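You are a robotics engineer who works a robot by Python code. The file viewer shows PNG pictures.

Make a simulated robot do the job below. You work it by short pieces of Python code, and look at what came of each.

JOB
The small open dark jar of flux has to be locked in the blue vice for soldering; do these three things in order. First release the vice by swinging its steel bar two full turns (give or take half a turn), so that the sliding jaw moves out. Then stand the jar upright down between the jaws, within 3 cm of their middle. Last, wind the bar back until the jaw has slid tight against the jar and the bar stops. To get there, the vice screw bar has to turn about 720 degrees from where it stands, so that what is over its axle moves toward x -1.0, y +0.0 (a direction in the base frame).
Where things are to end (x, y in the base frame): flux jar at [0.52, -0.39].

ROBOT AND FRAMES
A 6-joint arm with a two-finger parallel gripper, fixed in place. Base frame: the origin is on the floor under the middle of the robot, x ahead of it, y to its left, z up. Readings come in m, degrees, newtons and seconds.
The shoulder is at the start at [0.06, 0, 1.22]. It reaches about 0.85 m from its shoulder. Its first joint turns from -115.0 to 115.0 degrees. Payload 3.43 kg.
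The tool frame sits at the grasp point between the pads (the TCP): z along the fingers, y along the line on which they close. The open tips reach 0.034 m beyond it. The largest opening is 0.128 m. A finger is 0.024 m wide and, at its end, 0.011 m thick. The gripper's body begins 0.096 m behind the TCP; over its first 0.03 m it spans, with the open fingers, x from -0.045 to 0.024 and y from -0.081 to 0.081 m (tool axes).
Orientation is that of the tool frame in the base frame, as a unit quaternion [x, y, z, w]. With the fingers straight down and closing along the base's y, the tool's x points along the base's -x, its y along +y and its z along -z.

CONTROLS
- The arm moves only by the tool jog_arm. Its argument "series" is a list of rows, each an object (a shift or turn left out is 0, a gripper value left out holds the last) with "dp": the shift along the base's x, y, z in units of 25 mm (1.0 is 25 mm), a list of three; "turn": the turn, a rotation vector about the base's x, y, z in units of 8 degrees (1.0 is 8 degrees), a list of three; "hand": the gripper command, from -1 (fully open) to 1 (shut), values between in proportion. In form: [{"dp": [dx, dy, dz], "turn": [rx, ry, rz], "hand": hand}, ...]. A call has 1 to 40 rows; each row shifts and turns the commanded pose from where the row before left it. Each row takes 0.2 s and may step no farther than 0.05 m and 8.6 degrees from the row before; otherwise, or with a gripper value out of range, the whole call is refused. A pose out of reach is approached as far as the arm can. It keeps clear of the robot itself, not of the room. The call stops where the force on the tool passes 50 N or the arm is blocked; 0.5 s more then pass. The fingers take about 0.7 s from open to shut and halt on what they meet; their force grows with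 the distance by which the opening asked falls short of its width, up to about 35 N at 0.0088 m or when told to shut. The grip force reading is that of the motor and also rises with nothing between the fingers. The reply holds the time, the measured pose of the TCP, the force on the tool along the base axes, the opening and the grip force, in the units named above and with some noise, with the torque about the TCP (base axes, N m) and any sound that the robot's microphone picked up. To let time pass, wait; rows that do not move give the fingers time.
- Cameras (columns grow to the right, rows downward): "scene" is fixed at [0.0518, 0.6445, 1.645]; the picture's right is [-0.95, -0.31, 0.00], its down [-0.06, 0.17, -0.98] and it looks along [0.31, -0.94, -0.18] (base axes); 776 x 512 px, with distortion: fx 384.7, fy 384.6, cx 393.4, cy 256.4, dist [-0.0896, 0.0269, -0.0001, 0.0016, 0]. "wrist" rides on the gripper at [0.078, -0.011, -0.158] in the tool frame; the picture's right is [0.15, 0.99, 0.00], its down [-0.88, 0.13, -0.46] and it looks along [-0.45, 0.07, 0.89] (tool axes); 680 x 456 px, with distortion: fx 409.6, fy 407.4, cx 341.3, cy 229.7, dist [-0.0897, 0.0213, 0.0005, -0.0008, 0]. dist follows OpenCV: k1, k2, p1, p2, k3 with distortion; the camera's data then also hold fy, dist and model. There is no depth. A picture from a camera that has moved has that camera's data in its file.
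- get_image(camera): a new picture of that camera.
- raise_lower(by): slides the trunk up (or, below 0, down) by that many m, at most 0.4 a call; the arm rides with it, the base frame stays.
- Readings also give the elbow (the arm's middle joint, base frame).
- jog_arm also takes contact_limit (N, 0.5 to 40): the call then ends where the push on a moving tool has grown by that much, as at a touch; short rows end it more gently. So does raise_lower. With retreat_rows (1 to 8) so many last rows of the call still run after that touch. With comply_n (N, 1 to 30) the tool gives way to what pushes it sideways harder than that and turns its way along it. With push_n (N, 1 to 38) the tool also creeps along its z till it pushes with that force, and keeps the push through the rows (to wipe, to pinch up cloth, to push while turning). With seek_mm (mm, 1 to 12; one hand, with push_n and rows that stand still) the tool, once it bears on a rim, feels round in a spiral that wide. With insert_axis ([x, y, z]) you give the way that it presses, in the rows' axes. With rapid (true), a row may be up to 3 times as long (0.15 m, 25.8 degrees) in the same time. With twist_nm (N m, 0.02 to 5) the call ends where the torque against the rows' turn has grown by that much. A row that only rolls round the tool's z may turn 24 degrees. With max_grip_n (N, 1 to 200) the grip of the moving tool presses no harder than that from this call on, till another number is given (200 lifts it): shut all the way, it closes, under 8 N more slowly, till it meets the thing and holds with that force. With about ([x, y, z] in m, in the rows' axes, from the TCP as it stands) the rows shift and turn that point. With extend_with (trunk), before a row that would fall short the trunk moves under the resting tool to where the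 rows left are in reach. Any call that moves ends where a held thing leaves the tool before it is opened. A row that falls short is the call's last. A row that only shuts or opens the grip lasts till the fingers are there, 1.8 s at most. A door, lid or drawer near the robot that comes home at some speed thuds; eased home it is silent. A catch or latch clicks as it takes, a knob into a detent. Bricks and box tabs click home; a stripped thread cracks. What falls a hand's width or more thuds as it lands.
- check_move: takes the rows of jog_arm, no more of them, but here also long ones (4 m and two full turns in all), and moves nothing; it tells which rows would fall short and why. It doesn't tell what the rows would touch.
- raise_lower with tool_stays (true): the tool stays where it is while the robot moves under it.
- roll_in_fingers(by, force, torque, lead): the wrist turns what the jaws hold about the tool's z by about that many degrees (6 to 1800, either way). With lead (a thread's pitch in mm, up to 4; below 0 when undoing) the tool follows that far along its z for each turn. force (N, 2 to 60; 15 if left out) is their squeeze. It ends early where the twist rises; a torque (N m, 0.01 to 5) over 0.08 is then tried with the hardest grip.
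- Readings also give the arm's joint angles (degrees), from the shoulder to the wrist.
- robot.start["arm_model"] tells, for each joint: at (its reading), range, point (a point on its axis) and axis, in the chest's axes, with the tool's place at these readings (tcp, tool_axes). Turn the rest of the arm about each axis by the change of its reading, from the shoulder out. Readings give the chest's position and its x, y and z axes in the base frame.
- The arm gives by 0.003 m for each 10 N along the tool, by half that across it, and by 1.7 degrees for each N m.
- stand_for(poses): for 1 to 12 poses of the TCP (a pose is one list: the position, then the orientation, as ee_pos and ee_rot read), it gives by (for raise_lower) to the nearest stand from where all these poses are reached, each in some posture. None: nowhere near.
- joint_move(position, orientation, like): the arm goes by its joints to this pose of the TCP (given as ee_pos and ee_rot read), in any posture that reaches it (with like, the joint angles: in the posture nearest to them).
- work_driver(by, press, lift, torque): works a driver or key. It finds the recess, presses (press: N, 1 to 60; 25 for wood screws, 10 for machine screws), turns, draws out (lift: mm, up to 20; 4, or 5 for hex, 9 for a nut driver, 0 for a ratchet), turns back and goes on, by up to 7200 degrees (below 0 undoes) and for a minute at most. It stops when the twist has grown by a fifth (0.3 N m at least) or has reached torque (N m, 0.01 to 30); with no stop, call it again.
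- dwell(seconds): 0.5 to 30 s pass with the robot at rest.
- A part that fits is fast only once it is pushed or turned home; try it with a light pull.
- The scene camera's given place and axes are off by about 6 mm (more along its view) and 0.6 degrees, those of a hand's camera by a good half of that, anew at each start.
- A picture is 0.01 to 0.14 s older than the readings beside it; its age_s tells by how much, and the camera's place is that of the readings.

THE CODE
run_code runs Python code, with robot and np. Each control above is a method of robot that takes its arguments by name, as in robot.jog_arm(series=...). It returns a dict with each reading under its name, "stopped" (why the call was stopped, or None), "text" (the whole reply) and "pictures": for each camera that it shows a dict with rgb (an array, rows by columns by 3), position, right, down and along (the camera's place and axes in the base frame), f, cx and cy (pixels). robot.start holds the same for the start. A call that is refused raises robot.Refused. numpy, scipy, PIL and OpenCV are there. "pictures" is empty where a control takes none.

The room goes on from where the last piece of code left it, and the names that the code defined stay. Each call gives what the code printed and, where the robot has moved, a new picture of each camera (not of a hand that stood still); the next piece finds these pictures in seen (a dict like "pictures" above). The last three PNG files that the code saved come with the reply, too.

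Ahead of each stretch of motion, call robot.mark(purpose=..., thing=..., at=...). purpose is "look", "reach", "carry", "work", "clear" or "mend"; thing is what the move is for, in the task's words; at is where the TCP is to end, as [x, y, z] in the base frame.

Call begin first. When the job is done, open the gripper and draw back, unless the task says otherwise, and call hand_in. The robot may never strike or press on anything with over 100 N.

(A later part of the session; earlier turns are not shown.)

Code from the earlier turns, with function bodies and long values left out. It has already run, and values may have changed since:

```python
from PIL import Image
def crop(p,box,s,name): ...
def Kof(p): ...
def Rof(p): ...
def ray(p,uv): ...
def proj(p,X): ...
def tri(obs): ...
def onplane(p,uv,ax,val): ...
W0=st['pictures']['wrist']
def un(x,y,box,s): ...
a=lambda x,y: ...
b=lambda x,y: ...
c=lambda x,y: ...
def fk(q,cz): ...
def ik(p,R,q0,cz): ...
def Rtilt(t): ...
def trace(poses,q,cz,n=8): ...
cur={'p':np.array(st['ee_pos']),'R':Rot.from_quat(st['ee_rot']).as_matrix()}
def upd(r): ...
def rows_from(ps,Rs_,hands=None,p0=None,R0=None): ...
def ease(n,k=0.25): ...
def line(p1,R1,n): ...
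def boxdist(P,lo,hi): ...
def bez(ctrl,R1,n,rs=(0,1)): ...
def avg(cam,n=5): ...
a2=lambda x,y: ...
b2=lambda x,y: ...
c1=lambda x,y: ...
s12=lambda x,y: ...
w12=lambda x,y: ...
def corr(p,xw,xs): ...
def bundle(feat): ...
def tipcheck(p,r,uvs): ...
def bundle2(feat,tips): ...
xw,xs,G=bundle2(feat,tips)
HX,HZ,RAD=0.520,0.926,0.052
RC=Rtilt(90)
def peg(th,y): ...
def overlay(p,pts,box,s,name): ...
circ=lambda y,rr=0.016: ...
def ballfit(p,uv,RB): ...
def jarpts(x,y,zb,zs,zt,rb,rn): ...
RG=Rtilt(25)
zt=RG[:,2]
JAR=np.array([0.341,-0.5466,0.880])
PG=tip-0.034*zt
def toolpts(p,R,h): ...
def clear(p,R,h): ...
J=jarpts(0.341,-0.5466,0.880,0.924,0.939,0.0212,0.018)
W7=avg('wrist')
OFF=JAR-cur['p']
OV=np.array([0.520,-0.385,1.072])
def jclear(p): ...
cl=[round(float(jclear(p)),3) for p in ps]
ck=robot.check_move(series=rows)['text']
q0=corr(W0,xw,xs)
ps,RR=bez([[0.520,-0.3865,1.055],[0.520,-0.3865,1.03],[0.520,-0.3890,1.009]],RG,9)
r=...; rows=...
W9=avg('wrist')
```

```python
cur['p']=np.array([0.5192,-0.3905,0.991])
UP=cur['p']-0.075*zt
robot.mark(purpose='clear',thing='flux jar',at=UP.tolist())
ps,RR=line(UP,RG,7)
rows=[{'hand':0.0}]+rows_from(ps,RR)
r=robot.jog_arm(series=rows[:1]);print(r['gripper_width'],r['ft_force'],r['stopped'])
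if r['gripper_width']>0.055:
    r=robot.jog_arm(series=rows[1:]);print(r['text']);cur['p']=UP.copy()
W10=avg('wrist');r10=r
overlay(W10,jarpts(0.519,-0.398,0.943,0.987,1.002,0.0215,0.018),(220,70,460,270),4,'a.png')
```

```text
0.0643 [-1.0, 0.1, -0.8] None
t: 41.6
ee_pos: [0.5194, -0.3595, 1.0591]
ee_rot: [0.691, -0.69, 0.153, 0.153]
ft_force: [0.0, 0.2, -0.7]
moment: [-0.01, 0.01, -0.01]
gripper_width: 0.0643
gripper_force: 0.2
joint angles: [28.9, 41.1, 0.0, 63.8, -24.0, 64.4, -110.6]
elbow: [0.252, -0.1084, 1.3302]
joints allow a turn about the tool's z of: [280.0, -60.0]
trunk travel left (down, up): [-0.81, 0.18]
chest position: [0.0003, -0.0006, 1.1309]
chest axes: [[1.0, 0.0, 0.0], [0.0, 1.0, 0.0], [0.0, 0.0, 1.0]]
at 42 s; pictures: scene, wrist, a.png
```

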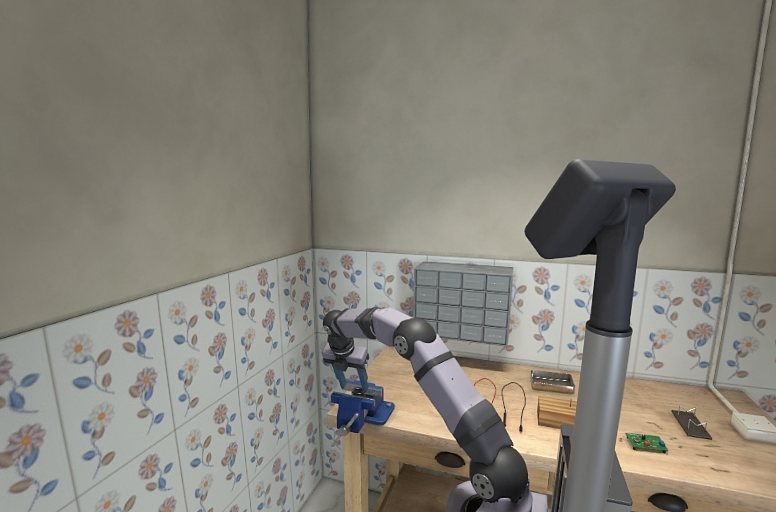

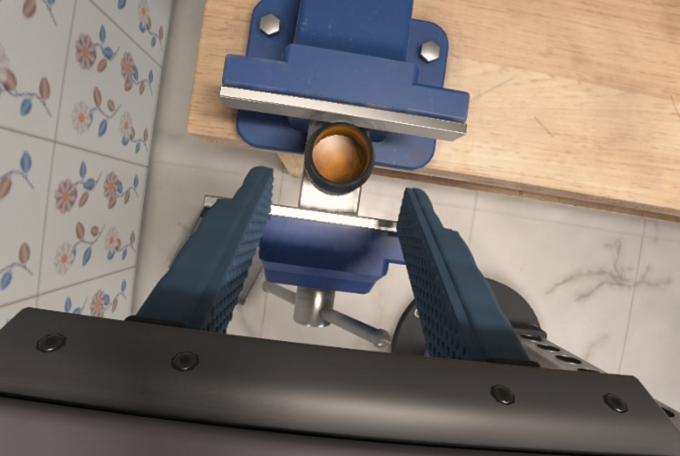

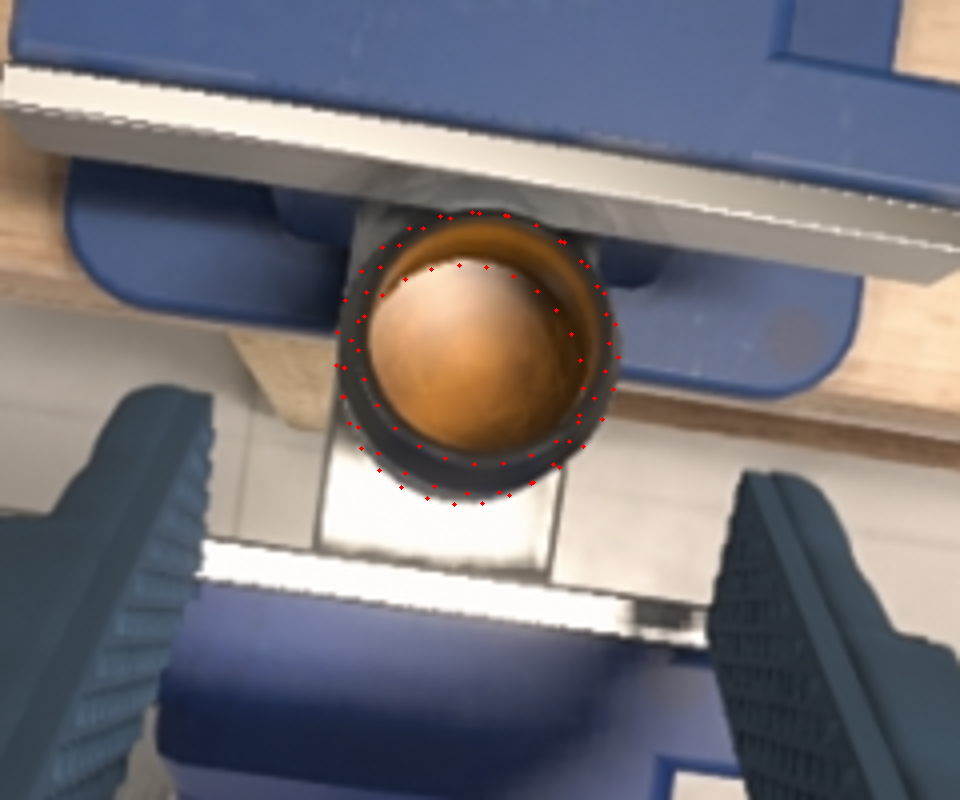

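```python
q=corr(W10,xw,xs);t4=lambda x,y:un(x,y,(220,70),4)
print('fixed',onplane(q,t4(480,158),2,1.004),'moving',onplane(q,t4(450,567),2,1.004))
print('ball',onplane(q,(382.5,340),2,0.992),'hub end',onplane(q,(311,324),2,0.926))
overlay(W10,[[0.482,-0.293,0.992],[0.558,-0.293,0.860]],(240,250,410,360),6,'a.png')
Yc=-0.2712;p_in=peg(62,Yc)
save=dict(cur)
ps,RR=bez([[0.515,-0.26,1.12],[0.474,-0.17,1.0],[0.474,-0.19,0.951],p_in],RC,24,rs=(0.0,0.78))
hands=list(np.linspace(0,1,12))+[1]*12
def seg(P,A,B):
    t=np.clip((P-A)@(B-A)/((B-A)@(B-A)),0,1);return np.linalg.norm(P-A-t*(B-A))
A_,B_=np.array([0.4785,-0.293,0.998]),np.array([0.5615,-0.293,0.854])
for p,R,h in zip(ps,RR,hands):
    T=toolpts(p,R,h)
    print(p.round(3),round(min(boxdist(t,[0.45,-0.53,0.90],[0.592,-0.3125,1.005]) for t in T),3),round(min(seg(t,A_,B_) for t in T)-0.006,3))
rows=rows_from(ps,RR,hands);print(max(np.linalg.norm(x['turn']) for x in rows),robot.check_move(series=rows)['text'])
```

```text
fixed [ 0.523  -0.4232  1.004 ] moving [ 0.5195 -0.3649  1.004 ]
ball [ 0.4777 -0.2904  0.992 ] hub end [ 0.5208 -0.277   0.926 ]
[ 0.519 -0.356  1.061] 0.02 0.066
[ 0.519 -0.351  1.063] 0.023 0.064
[ 0.518 -0.343  1.067] 0.026 0.06
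[ 0.517 -0.333  1.071] 0.03 0.056
[ 0.516 -0.321  1.073] 0.034 0.051
[ 0.514 -0.307  1.075] 0.036 0.045
[ 0.511 -0.292  1.073] 0.036 0.04
[ 0.508 -0.279  1.07 ] 0.038 0.036
[ 0.505 -0.266  1.065] 0.04 0.033
[ 0.501 -0.253  1.059] 0.045 0.031
[ 0.498 -0.242  1.05 ] 0.05 0.031
[ 0.494 -0.232  1.041] 0.056 0.034
[ 0.491 -0.223  1.03 ] 0.059 0.037
[ 0.487 -0.215  1.018] 0.063 0.042
[ 0.483 -0.21   1.005] 0.067 0.043
[ 0.48  -0.208  0.991] 0.069 0.045
[ 0.477 -0.211  0.977] 0.067 0.042
[ 0.476 -0.219  0.965] 0.059 0.034
[ 0.475 -0.231  0.958] 0.047 0.023
[ 0.474 -0.243  0.953] 0.035 0.012
[ 0.474 -0.254  0.952] 0.025 0.006
[ 0.474 -0.262  0.951] 0.016 0.005
[ 0.474 -0.268  0.95 ] 0.011 0.008
[ 0.474 -0.271  0.95 ] 0.007 0.011
0.5296610169491549 every row is in reach
at 42 s; pictures: scene, wrist, a.png
```

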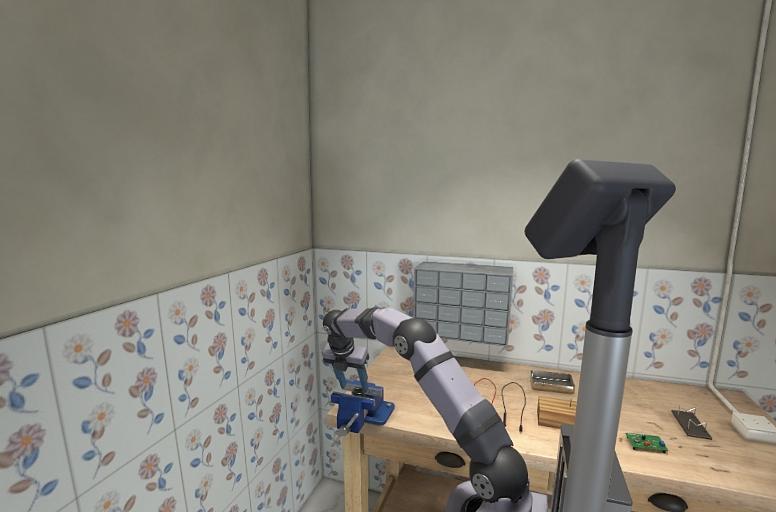

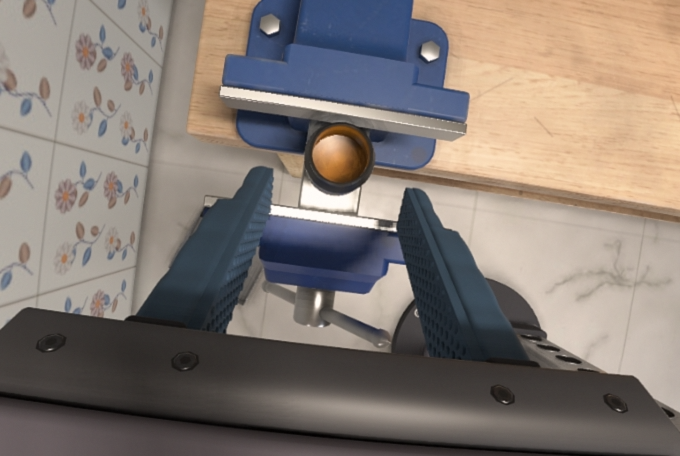

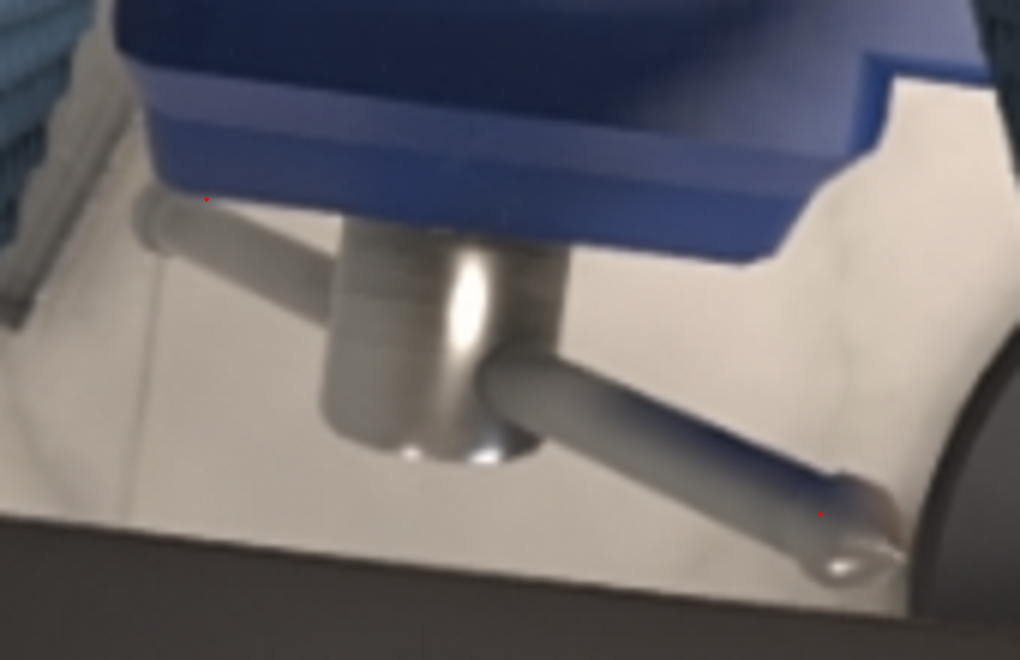

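```python
Yc=-0.270;p_in=peg(71,Yc)
cur['p']=np.array([0.5194,-0.3592,1.059])
ps,RR=bez([[0.515,-0.26,1.12],[0.472,-0.17,1.0],[0.470,-0.19,0.943],p_in],RC,24,rs=(0.0,0.78))
robot.mark(purpose='reach',thing='vice bar',at=p_in.tolist())
r=robot.jog_arm(series=rows_from(ps,RR,hands));print(r['text']);cur['p']=p_in;cur['R']=RC
print(p_in,fk(np.array(r['joint angles']),r['chest position'][2])[0])
```

```text
t: 46.8
ee_pos: [0.4707, -0.2692, 0.9438]
ee_rot: [0.502, -0.498, 0.5, 0.501]
ft_force: [-1.3, 0.0, -0.1]
moment: [0.0, -0.01, 0.01]
gripper_width: 0.0
gripper_force: 23.5
joint angles: [2.6, 65.4, 0.0, 96.8, -92.6, 89.2, -18.0]
elbow: [0.3438, -0.0097, 1.2211]
joints allow a turn about the tool's z of: [190.0, -150.0]
trunk travel left (down, up): [-0.81, 0.18]
chest position: [0.0003, -0.0005, 1.131]
chest axes: [[1.0, 0.0, 0.0], [0.0, 1.0, -0.0001], [0.0, 0.0001, 1.0]]
[ 0.47083303 -0.27        0.94292954] [ 0.47071637 -0.26961396  0.94513253]
at 47 s; pictures: scene, wrist
```

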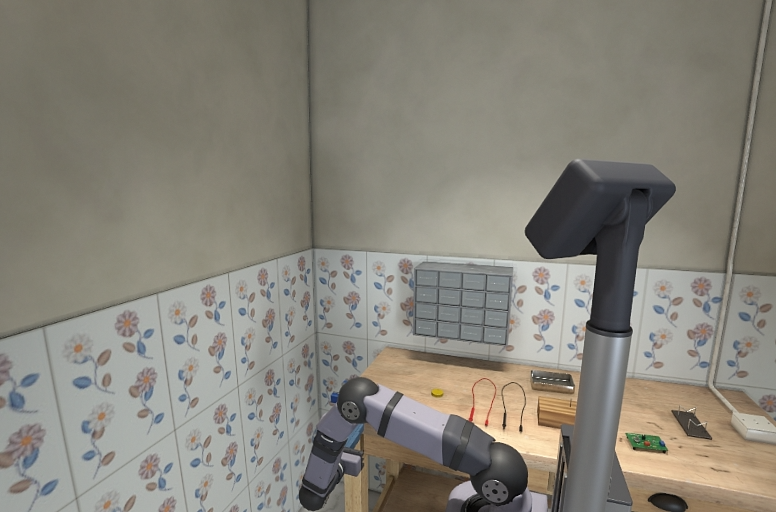

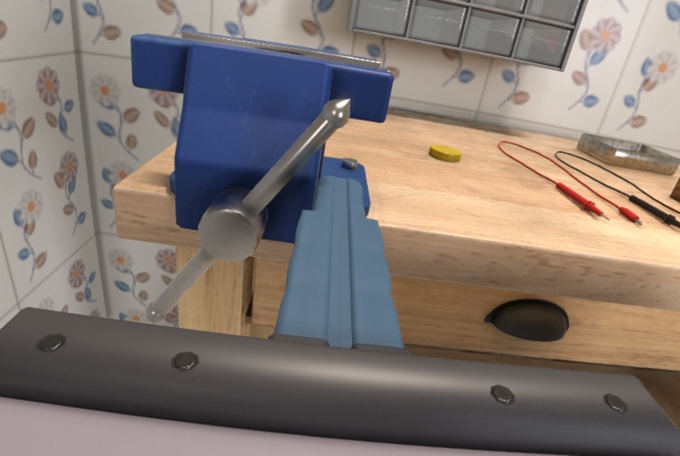

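```python
pitch=0.006
yof=lambda t:Yc-pitch*max(0,55-t)/360
ths=71-371*ease(28,0.15)
ps=[peg(t,yof(t)) for t in ths]
robot.mark(purpose='work',thing='vice bar',at=peg(-665,yof(-665)).tolist())
r=robot.jog_arm(series=rows_from(ps,[RC]*len(ps)));print(r['text']);cur['p']=ps[-1]
if r['stopped'] is None and 1.0<np.linalg.norm(r['ft_force'])<7:
    ths=-300-365*ease(27,0.12)
    ps=[peg(t,yof(t)) for t in ths]
    r=robot.jog_arm(series=rows_from(ps,[RC]*len(ps)));print(r['text']);cur['p']=ps[-1]
print(ths[-1],cur['p'])
```

```text
t: 52.7
ee_pos: [0.4743, -0.2749, 0.952]
ee_rot: [0.501, -0.499, 0.499, 0.501]
ft_force: [-0.4, 0.0, -1.3]
moment: [0.04, 0.03, -0.02]
gripper_width: 0.0
gripper_force: 23.3
joint angles: [3.2, 64.2, 0.0, 96.7, -93.1, 88.9, -19.4]
elbow: [0.3421, -0.0158, 1.2261]
joints allow a turn about the tool's z of: [190.0, -150.0]
trunk travel left (down, up): [-0.81, 0.18]
chest position: [0.0003, -0.0007, 1.131]
chest axes: [[1.0, 0.0, 0.0], [0.0, 1.0, 0.0001], [0.0, -0.0001, 1.0]]
t: 58.6
ee_pos: [0.478, -0.2796, 0.955]
ee_rot: [0.502, -0.498, 0.5, 0.5]
ft_force: [-1.3, -0.6, -1.1]
moment: [0.02, 0.0, -0.01]
gripper_width: 0.0
gripper_force: 23.5
joint angles: [3.9, 64.0, 0.0, 96.3, -93.8, 88.6, -20.0]
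elbow: [0.3428, -0.019, 1.2282]
joints allow a turn about the tool's z of: [190.0, -150.0]
trunk travel left (down, up): [-0.81, 0.18]
chest position: [0.0003, -0.0007, 1.131]
chest axes: [[1.0, 0.0, 0.0], [0.0, 1.0, 0.0001], [0.0, -0.0001, 1.0]]
-665.0 [ 0.47740409 -0.282       0.95582597]
at 59 s; pictures: scene, wrist
```

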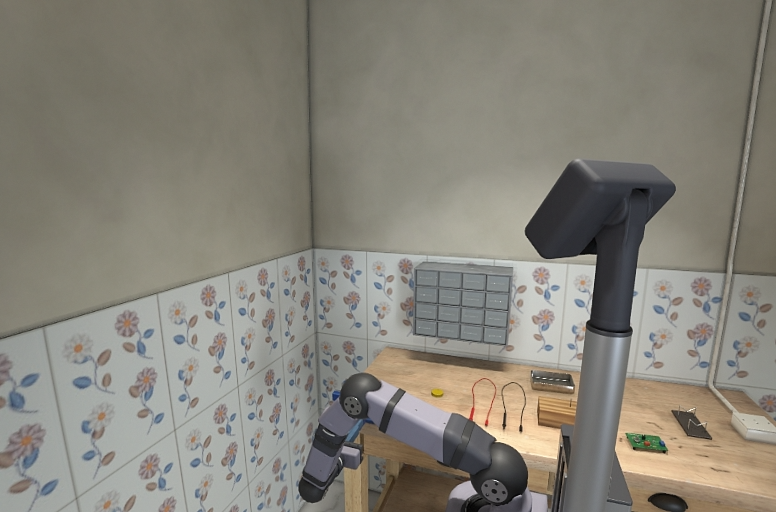

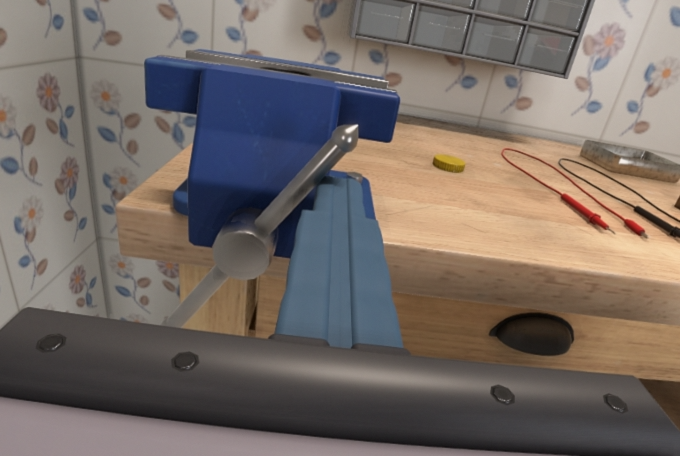

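```python
ths=-665-5.5*np.arange(1,41)
ps=[peg(t,yof(t)-0.001*min(1,(i+1)/10)) for i,t in enumerate(ths)]
robot.mark(purpose='work',thing='vice bar',at=peg(-800,yof(-800)).tolist())
r=robot.jog_arm(series=rows_from(ps,[RC]*len(ps)),contact_limit=10);print(r['text'])
def pang(p): return np.degrees(np.arctan2(-(p[0]-HX),p[2]-HZ)),np.hypot(p[0]-HX,p[2]-HZ)
print(pang(r['ee_pos']))
W11=avg('wrist');r11=r
```

```text
t: 65.5
ee_pos: [0.5702, -0.2835, 0.9119]
ee_rot: [0.5, -0.496, 0.502, 0.502]
ft_force: [-0.3, 1.7, 0.3]
moment: [0.01, 0.0, 0.01]
gripper_width: 0.0
gripper_force: 23.0
joint angles: [3.6, 83.3, 0.0, 59.3, -93.3, 88.1, -37.5]
elbow: [0.3554, -0.0186, 1.1288]
joints allow a turn about the tool's z of: [210.0, -130.0]
trunk travel left (down, up): [-0.81, 0.18]
chest position: [0.0001, -0.0005, 1.1308]
chest axes: [[1.0, 0.0, 0.0002], [0.0, 1.0, -0.0001], [-0.0002, 0.0001, 1.0]]
stopped in row 32: the force on the tool changed by as much as was asked; the commanded pose now lies on the row's line, as far along as the tool got
(np.float64(-105.68880429394696), np.float64(0.052142592954320964))
at 65 s; pictures: scene, wrist
```

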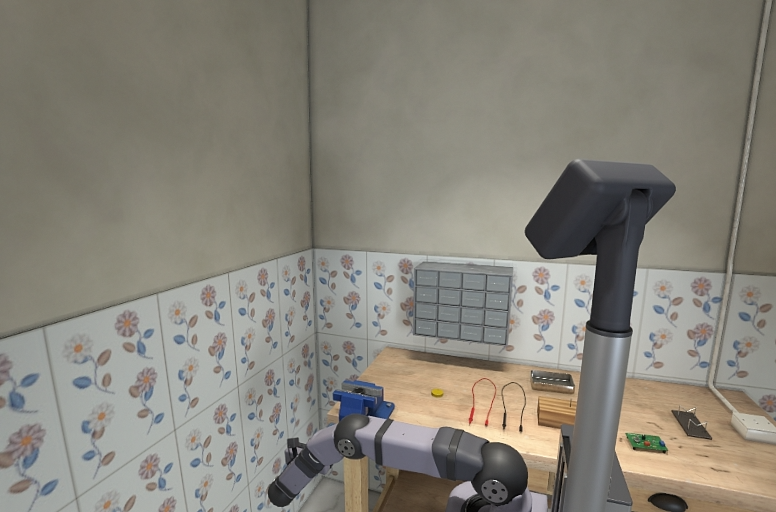

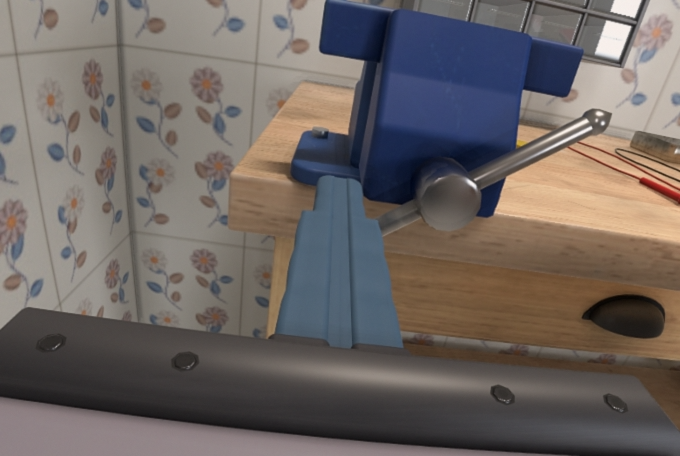

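```python
def barang(p,uv,y=-0.3065):
    X=onplane(corr(p,xw,xs),uv,1,y);return X,pang(X)
print(barang(W11,(596,122)))
cur['p']=peg(-825.7,-0.2835)
ths=-825.7-1.0*np.arange(1,13)
ps=[peg(t,-0.2835) for t in ths]
robot.mark(purpose='work',thing='vice bar',at=ps[3].tolist())
r=robot.jog_arm(series=rows_from(ps,[RC]*len(ps)),contact_limit=13);print(r['text']);print(pang(r['ee_pos']))
W12=avg('wrist');r12=r
im=np.hstack([W11['rgb'][80:250,400:630],W12['rgb'][80:250,400:630]]);Image.fromarray(im).resize((1380,510),Image.BICUBIC).save('a.png')
```

```text
(array([ 0.4584, -0.3065,  0.9719]), (np.float64(53.30910446746479), np.float64(0.07682037490145437)))
t: 68.4
ee_pos: [0.5706, -0.284, 0.9097]
ee_rot: [0.497, -0.494, 0.507, 0.501]
ft_force: [-0.5, 0.9, 5.2]
moment: [-0.1, 0.02, 0.01]
gripper_width: 0.0
gripper_force: 22.9
joint angles: [3.7, 83.8, 0.0, 59.2, -93.8, 88.2, -36.8]
elbow: [0.3581, -0.0169, 1.1265]
joints allow a turn about the tool's z of: [210.0, -130.0]
trunk travel left (down, up): [-0.81, 0.18]
chest position: [-0.0001, -0.0003, 1.1309]
chest axes: [[1.0, 0.0, 0.0004], [0.0, 1.0, -0.0003], [-0.0004, 0.0003, 1.0]]
stopped in row 12: the force on the tool changed by as much as was asked; the commanded pose now lies on the row's line, as far along as the tool got
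(np.float64(-107.85553475507312), np.float64(0.05316060571513459))
at 68 s; pictures: scene, wrist, a.png
```

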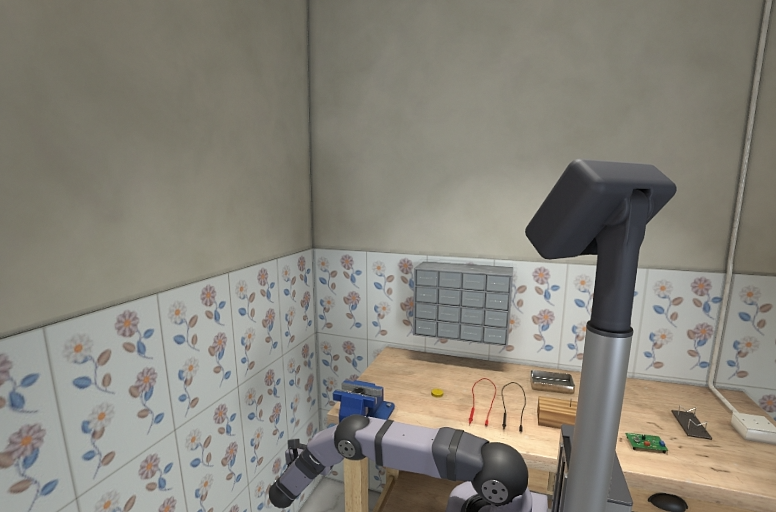

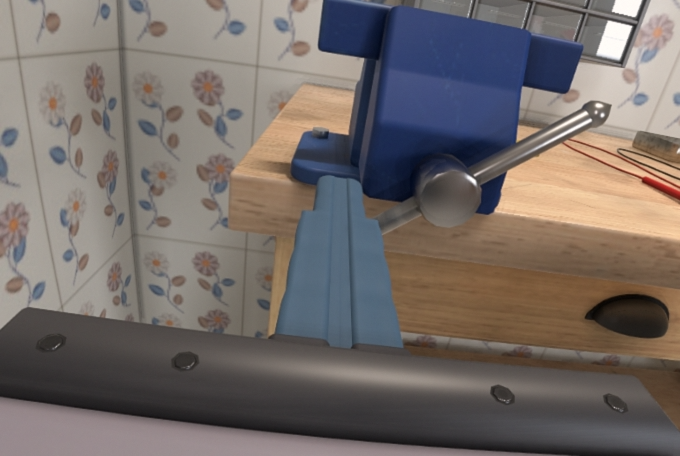

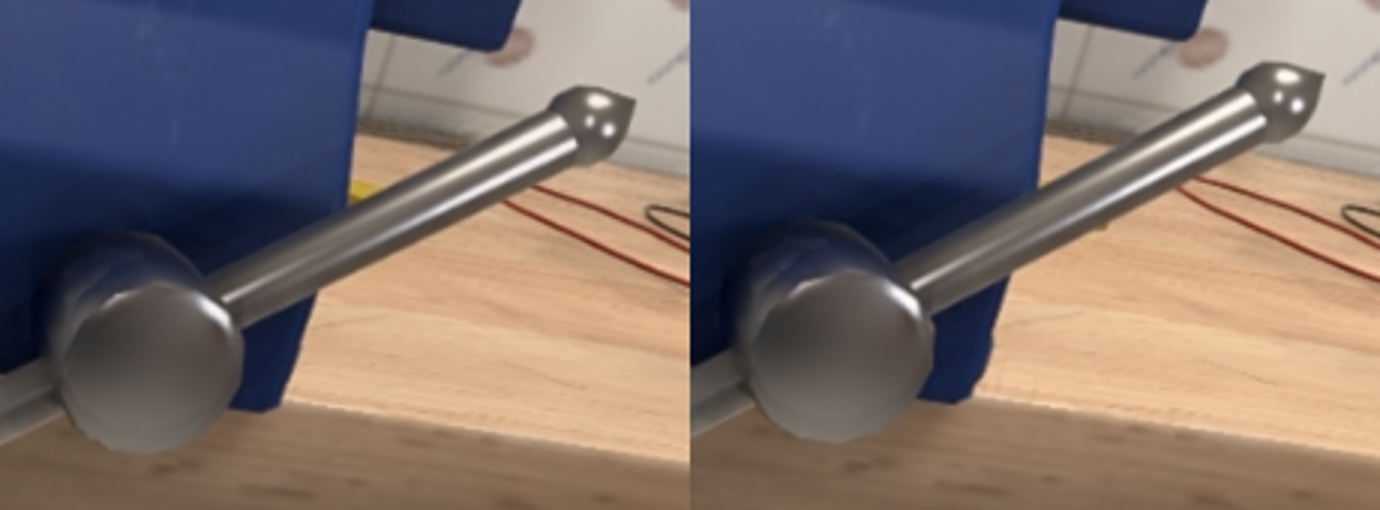

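```python
print(barang(W12,(596,114)))
cur['p']=np.array([0.5706,-0.284,0.909]);cur['R']=RC
END=np.array([0.535,-0.20,1.05])
p0=cur['p'].copy()
pre_ps=[p0+[0.0005,0.001,0.004],p0+[0.001,0.008,0.009],p0+[0.001,0.022,0.014]]
cur['p']=pre_ps[-1]
ps,RR=bez([[0.57,-0.19,0.945],END],Rtilt(60),11,rs=(0.1,1))
cur['p']=p0
ps=pre_ps+ps;RR=[RC]*3+RR
hands=[1]*7+list(np.linspace(0.6,-1,5))+[-1]*2
rows=rows_from(ps,RR,hands);ck=robot.check_move(series=rows)['text'];print(ck)
print([round(float(min(boxdist(t,[0.44,-0.53,0.84],[0.60,-0.293,1.005]) for t in toolpts(p,R,h))),3) for p,R,h in zip(ps,RR,hands)])
if 'every row' in ck:
    robot.mark(purpose='clear',thing='vice bar',at=END.tolist())
    r=robot.jog_arm(series=rows);print(r['text'])
    W13=avg('wrist')
    overlay(W13,jarpts(0.519,-0.3995,0.943,0.987,1.002,0.0215,0.018)[56:],(230,10,450,210),5,'a.png')
    crop(avg('scene'),(320,360,480,460),7,'b.png')
```

```text
(array([ 0.4595, -0.3065,  0.9731]), (np.float64(52.09880002517063), np.float64(0.0766724200739744)))
every row is in reach
[0.0, 0.0, 0.0, 0.003, 0.014, 0.028, 0.039, 0.047, 0.053, 0.056, 0.059, 0.063, 0.067, 0.069]
t: 71.6
ee_pos: [0.5346, -0.2, 1.0493]
ee_rot: [0.614, -0.61, 0.355, 0.353]
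ft_force: [0.1, -0.3, -0.1]
moment: [0.03, 0.02, -0.01]
gripper_width: 0.1276
gripper_force: 0.1
joint angles: [-2.1, 39.4, 0.0, 89.3, -64.9, 73.0, -54.6]
elbow: [0.2765, 0.0098, 1.336]
joints allow a turn about the tool's z of: [220.0, -110.0]
trunk travel left (down, up): [-0.81, 0.18]
chest position: [0.0002, -0.0007, 1.1309]
chest axes: [[1.0, 0.0, 0.0001], [0.0, 1.0, 0.0001], [-0.0001, -0.0001, 1.0]]
at 72 s; pictures: scene, wrist, a.png, b.png
```

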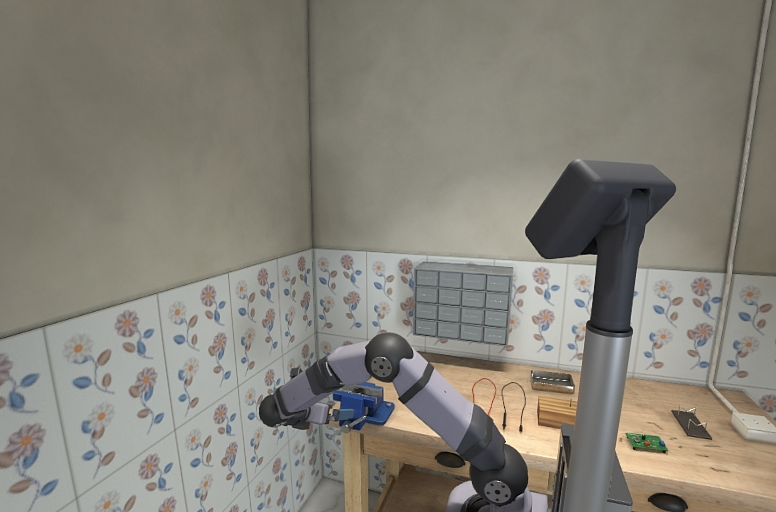

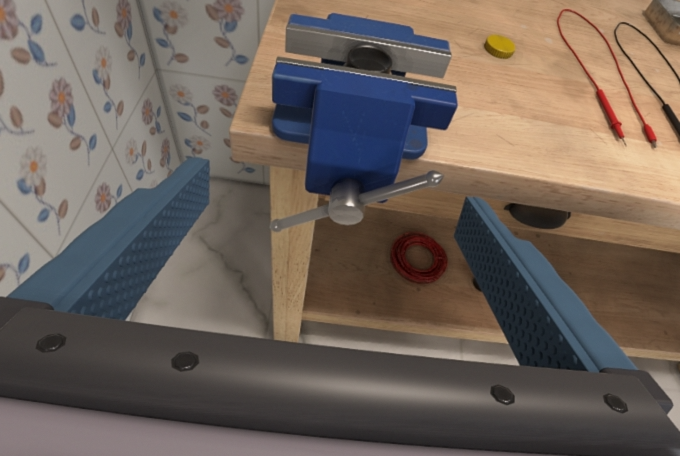

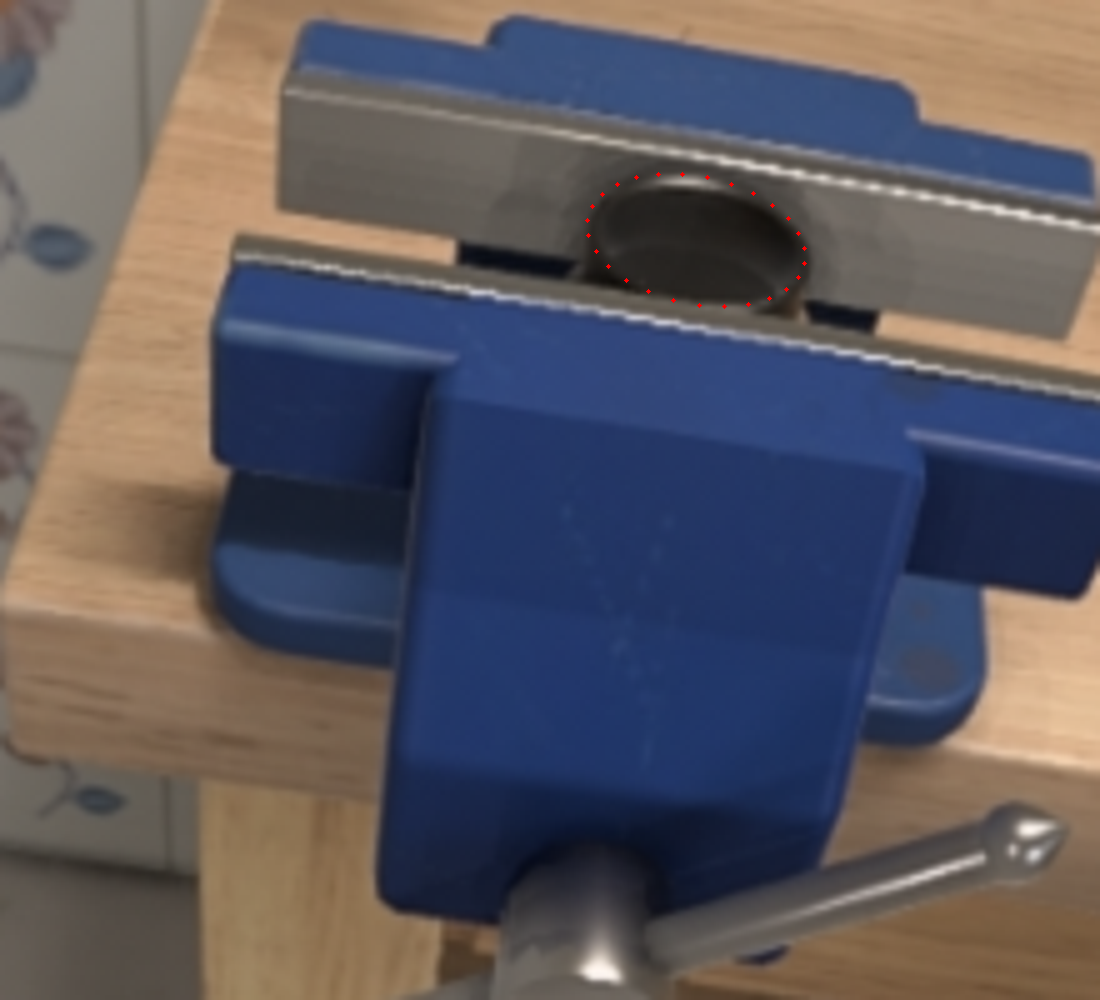

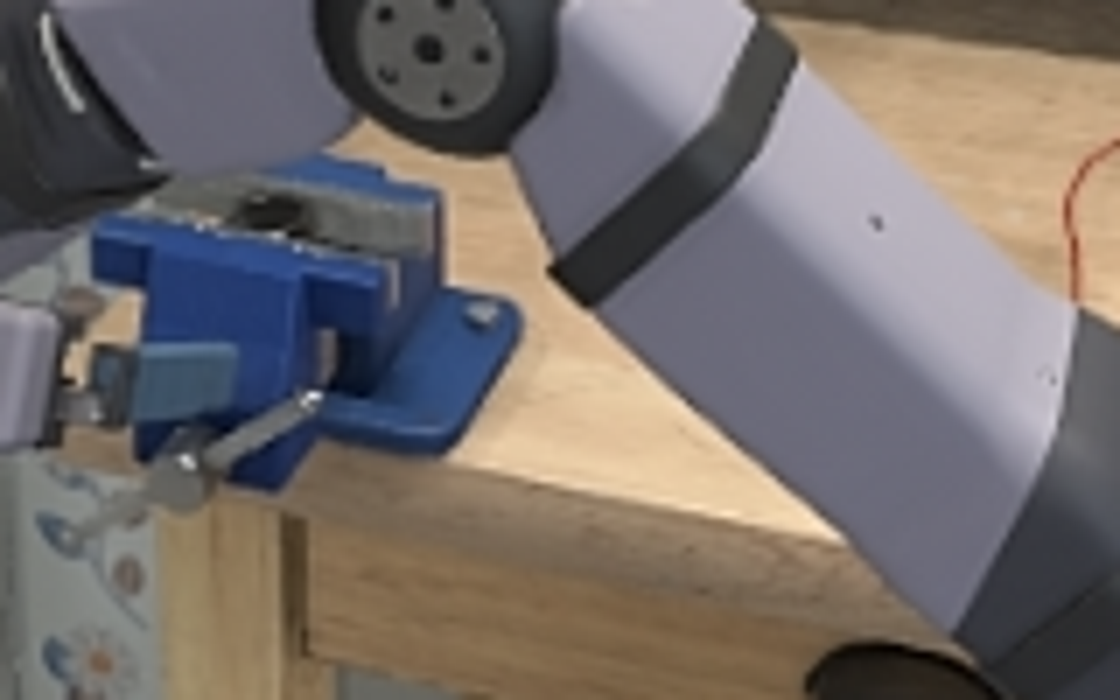

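```python
q=corr(W13,xw,xs);t5=lambda x,y:un(x,y,(230,10),5)
print(onplane(q,t5(700,157),2,1.004),onplane(q,t5(680,307),2,1.004))
print(barang(W13,t5(1020,843)))
```

```text
[ 0.5195 -0.4199  1.004 ] [ 0.5211 -0.3774  1.004 ]
(array([ 0.4599, -0.3065,  0.9708]), (np.float64(53.298259175144004), np.float64(0.07496032283815218)))
at 72 s; pictures: none, as the robot has not moved
```

Request:
hand_in()

```text
Handed in.
```

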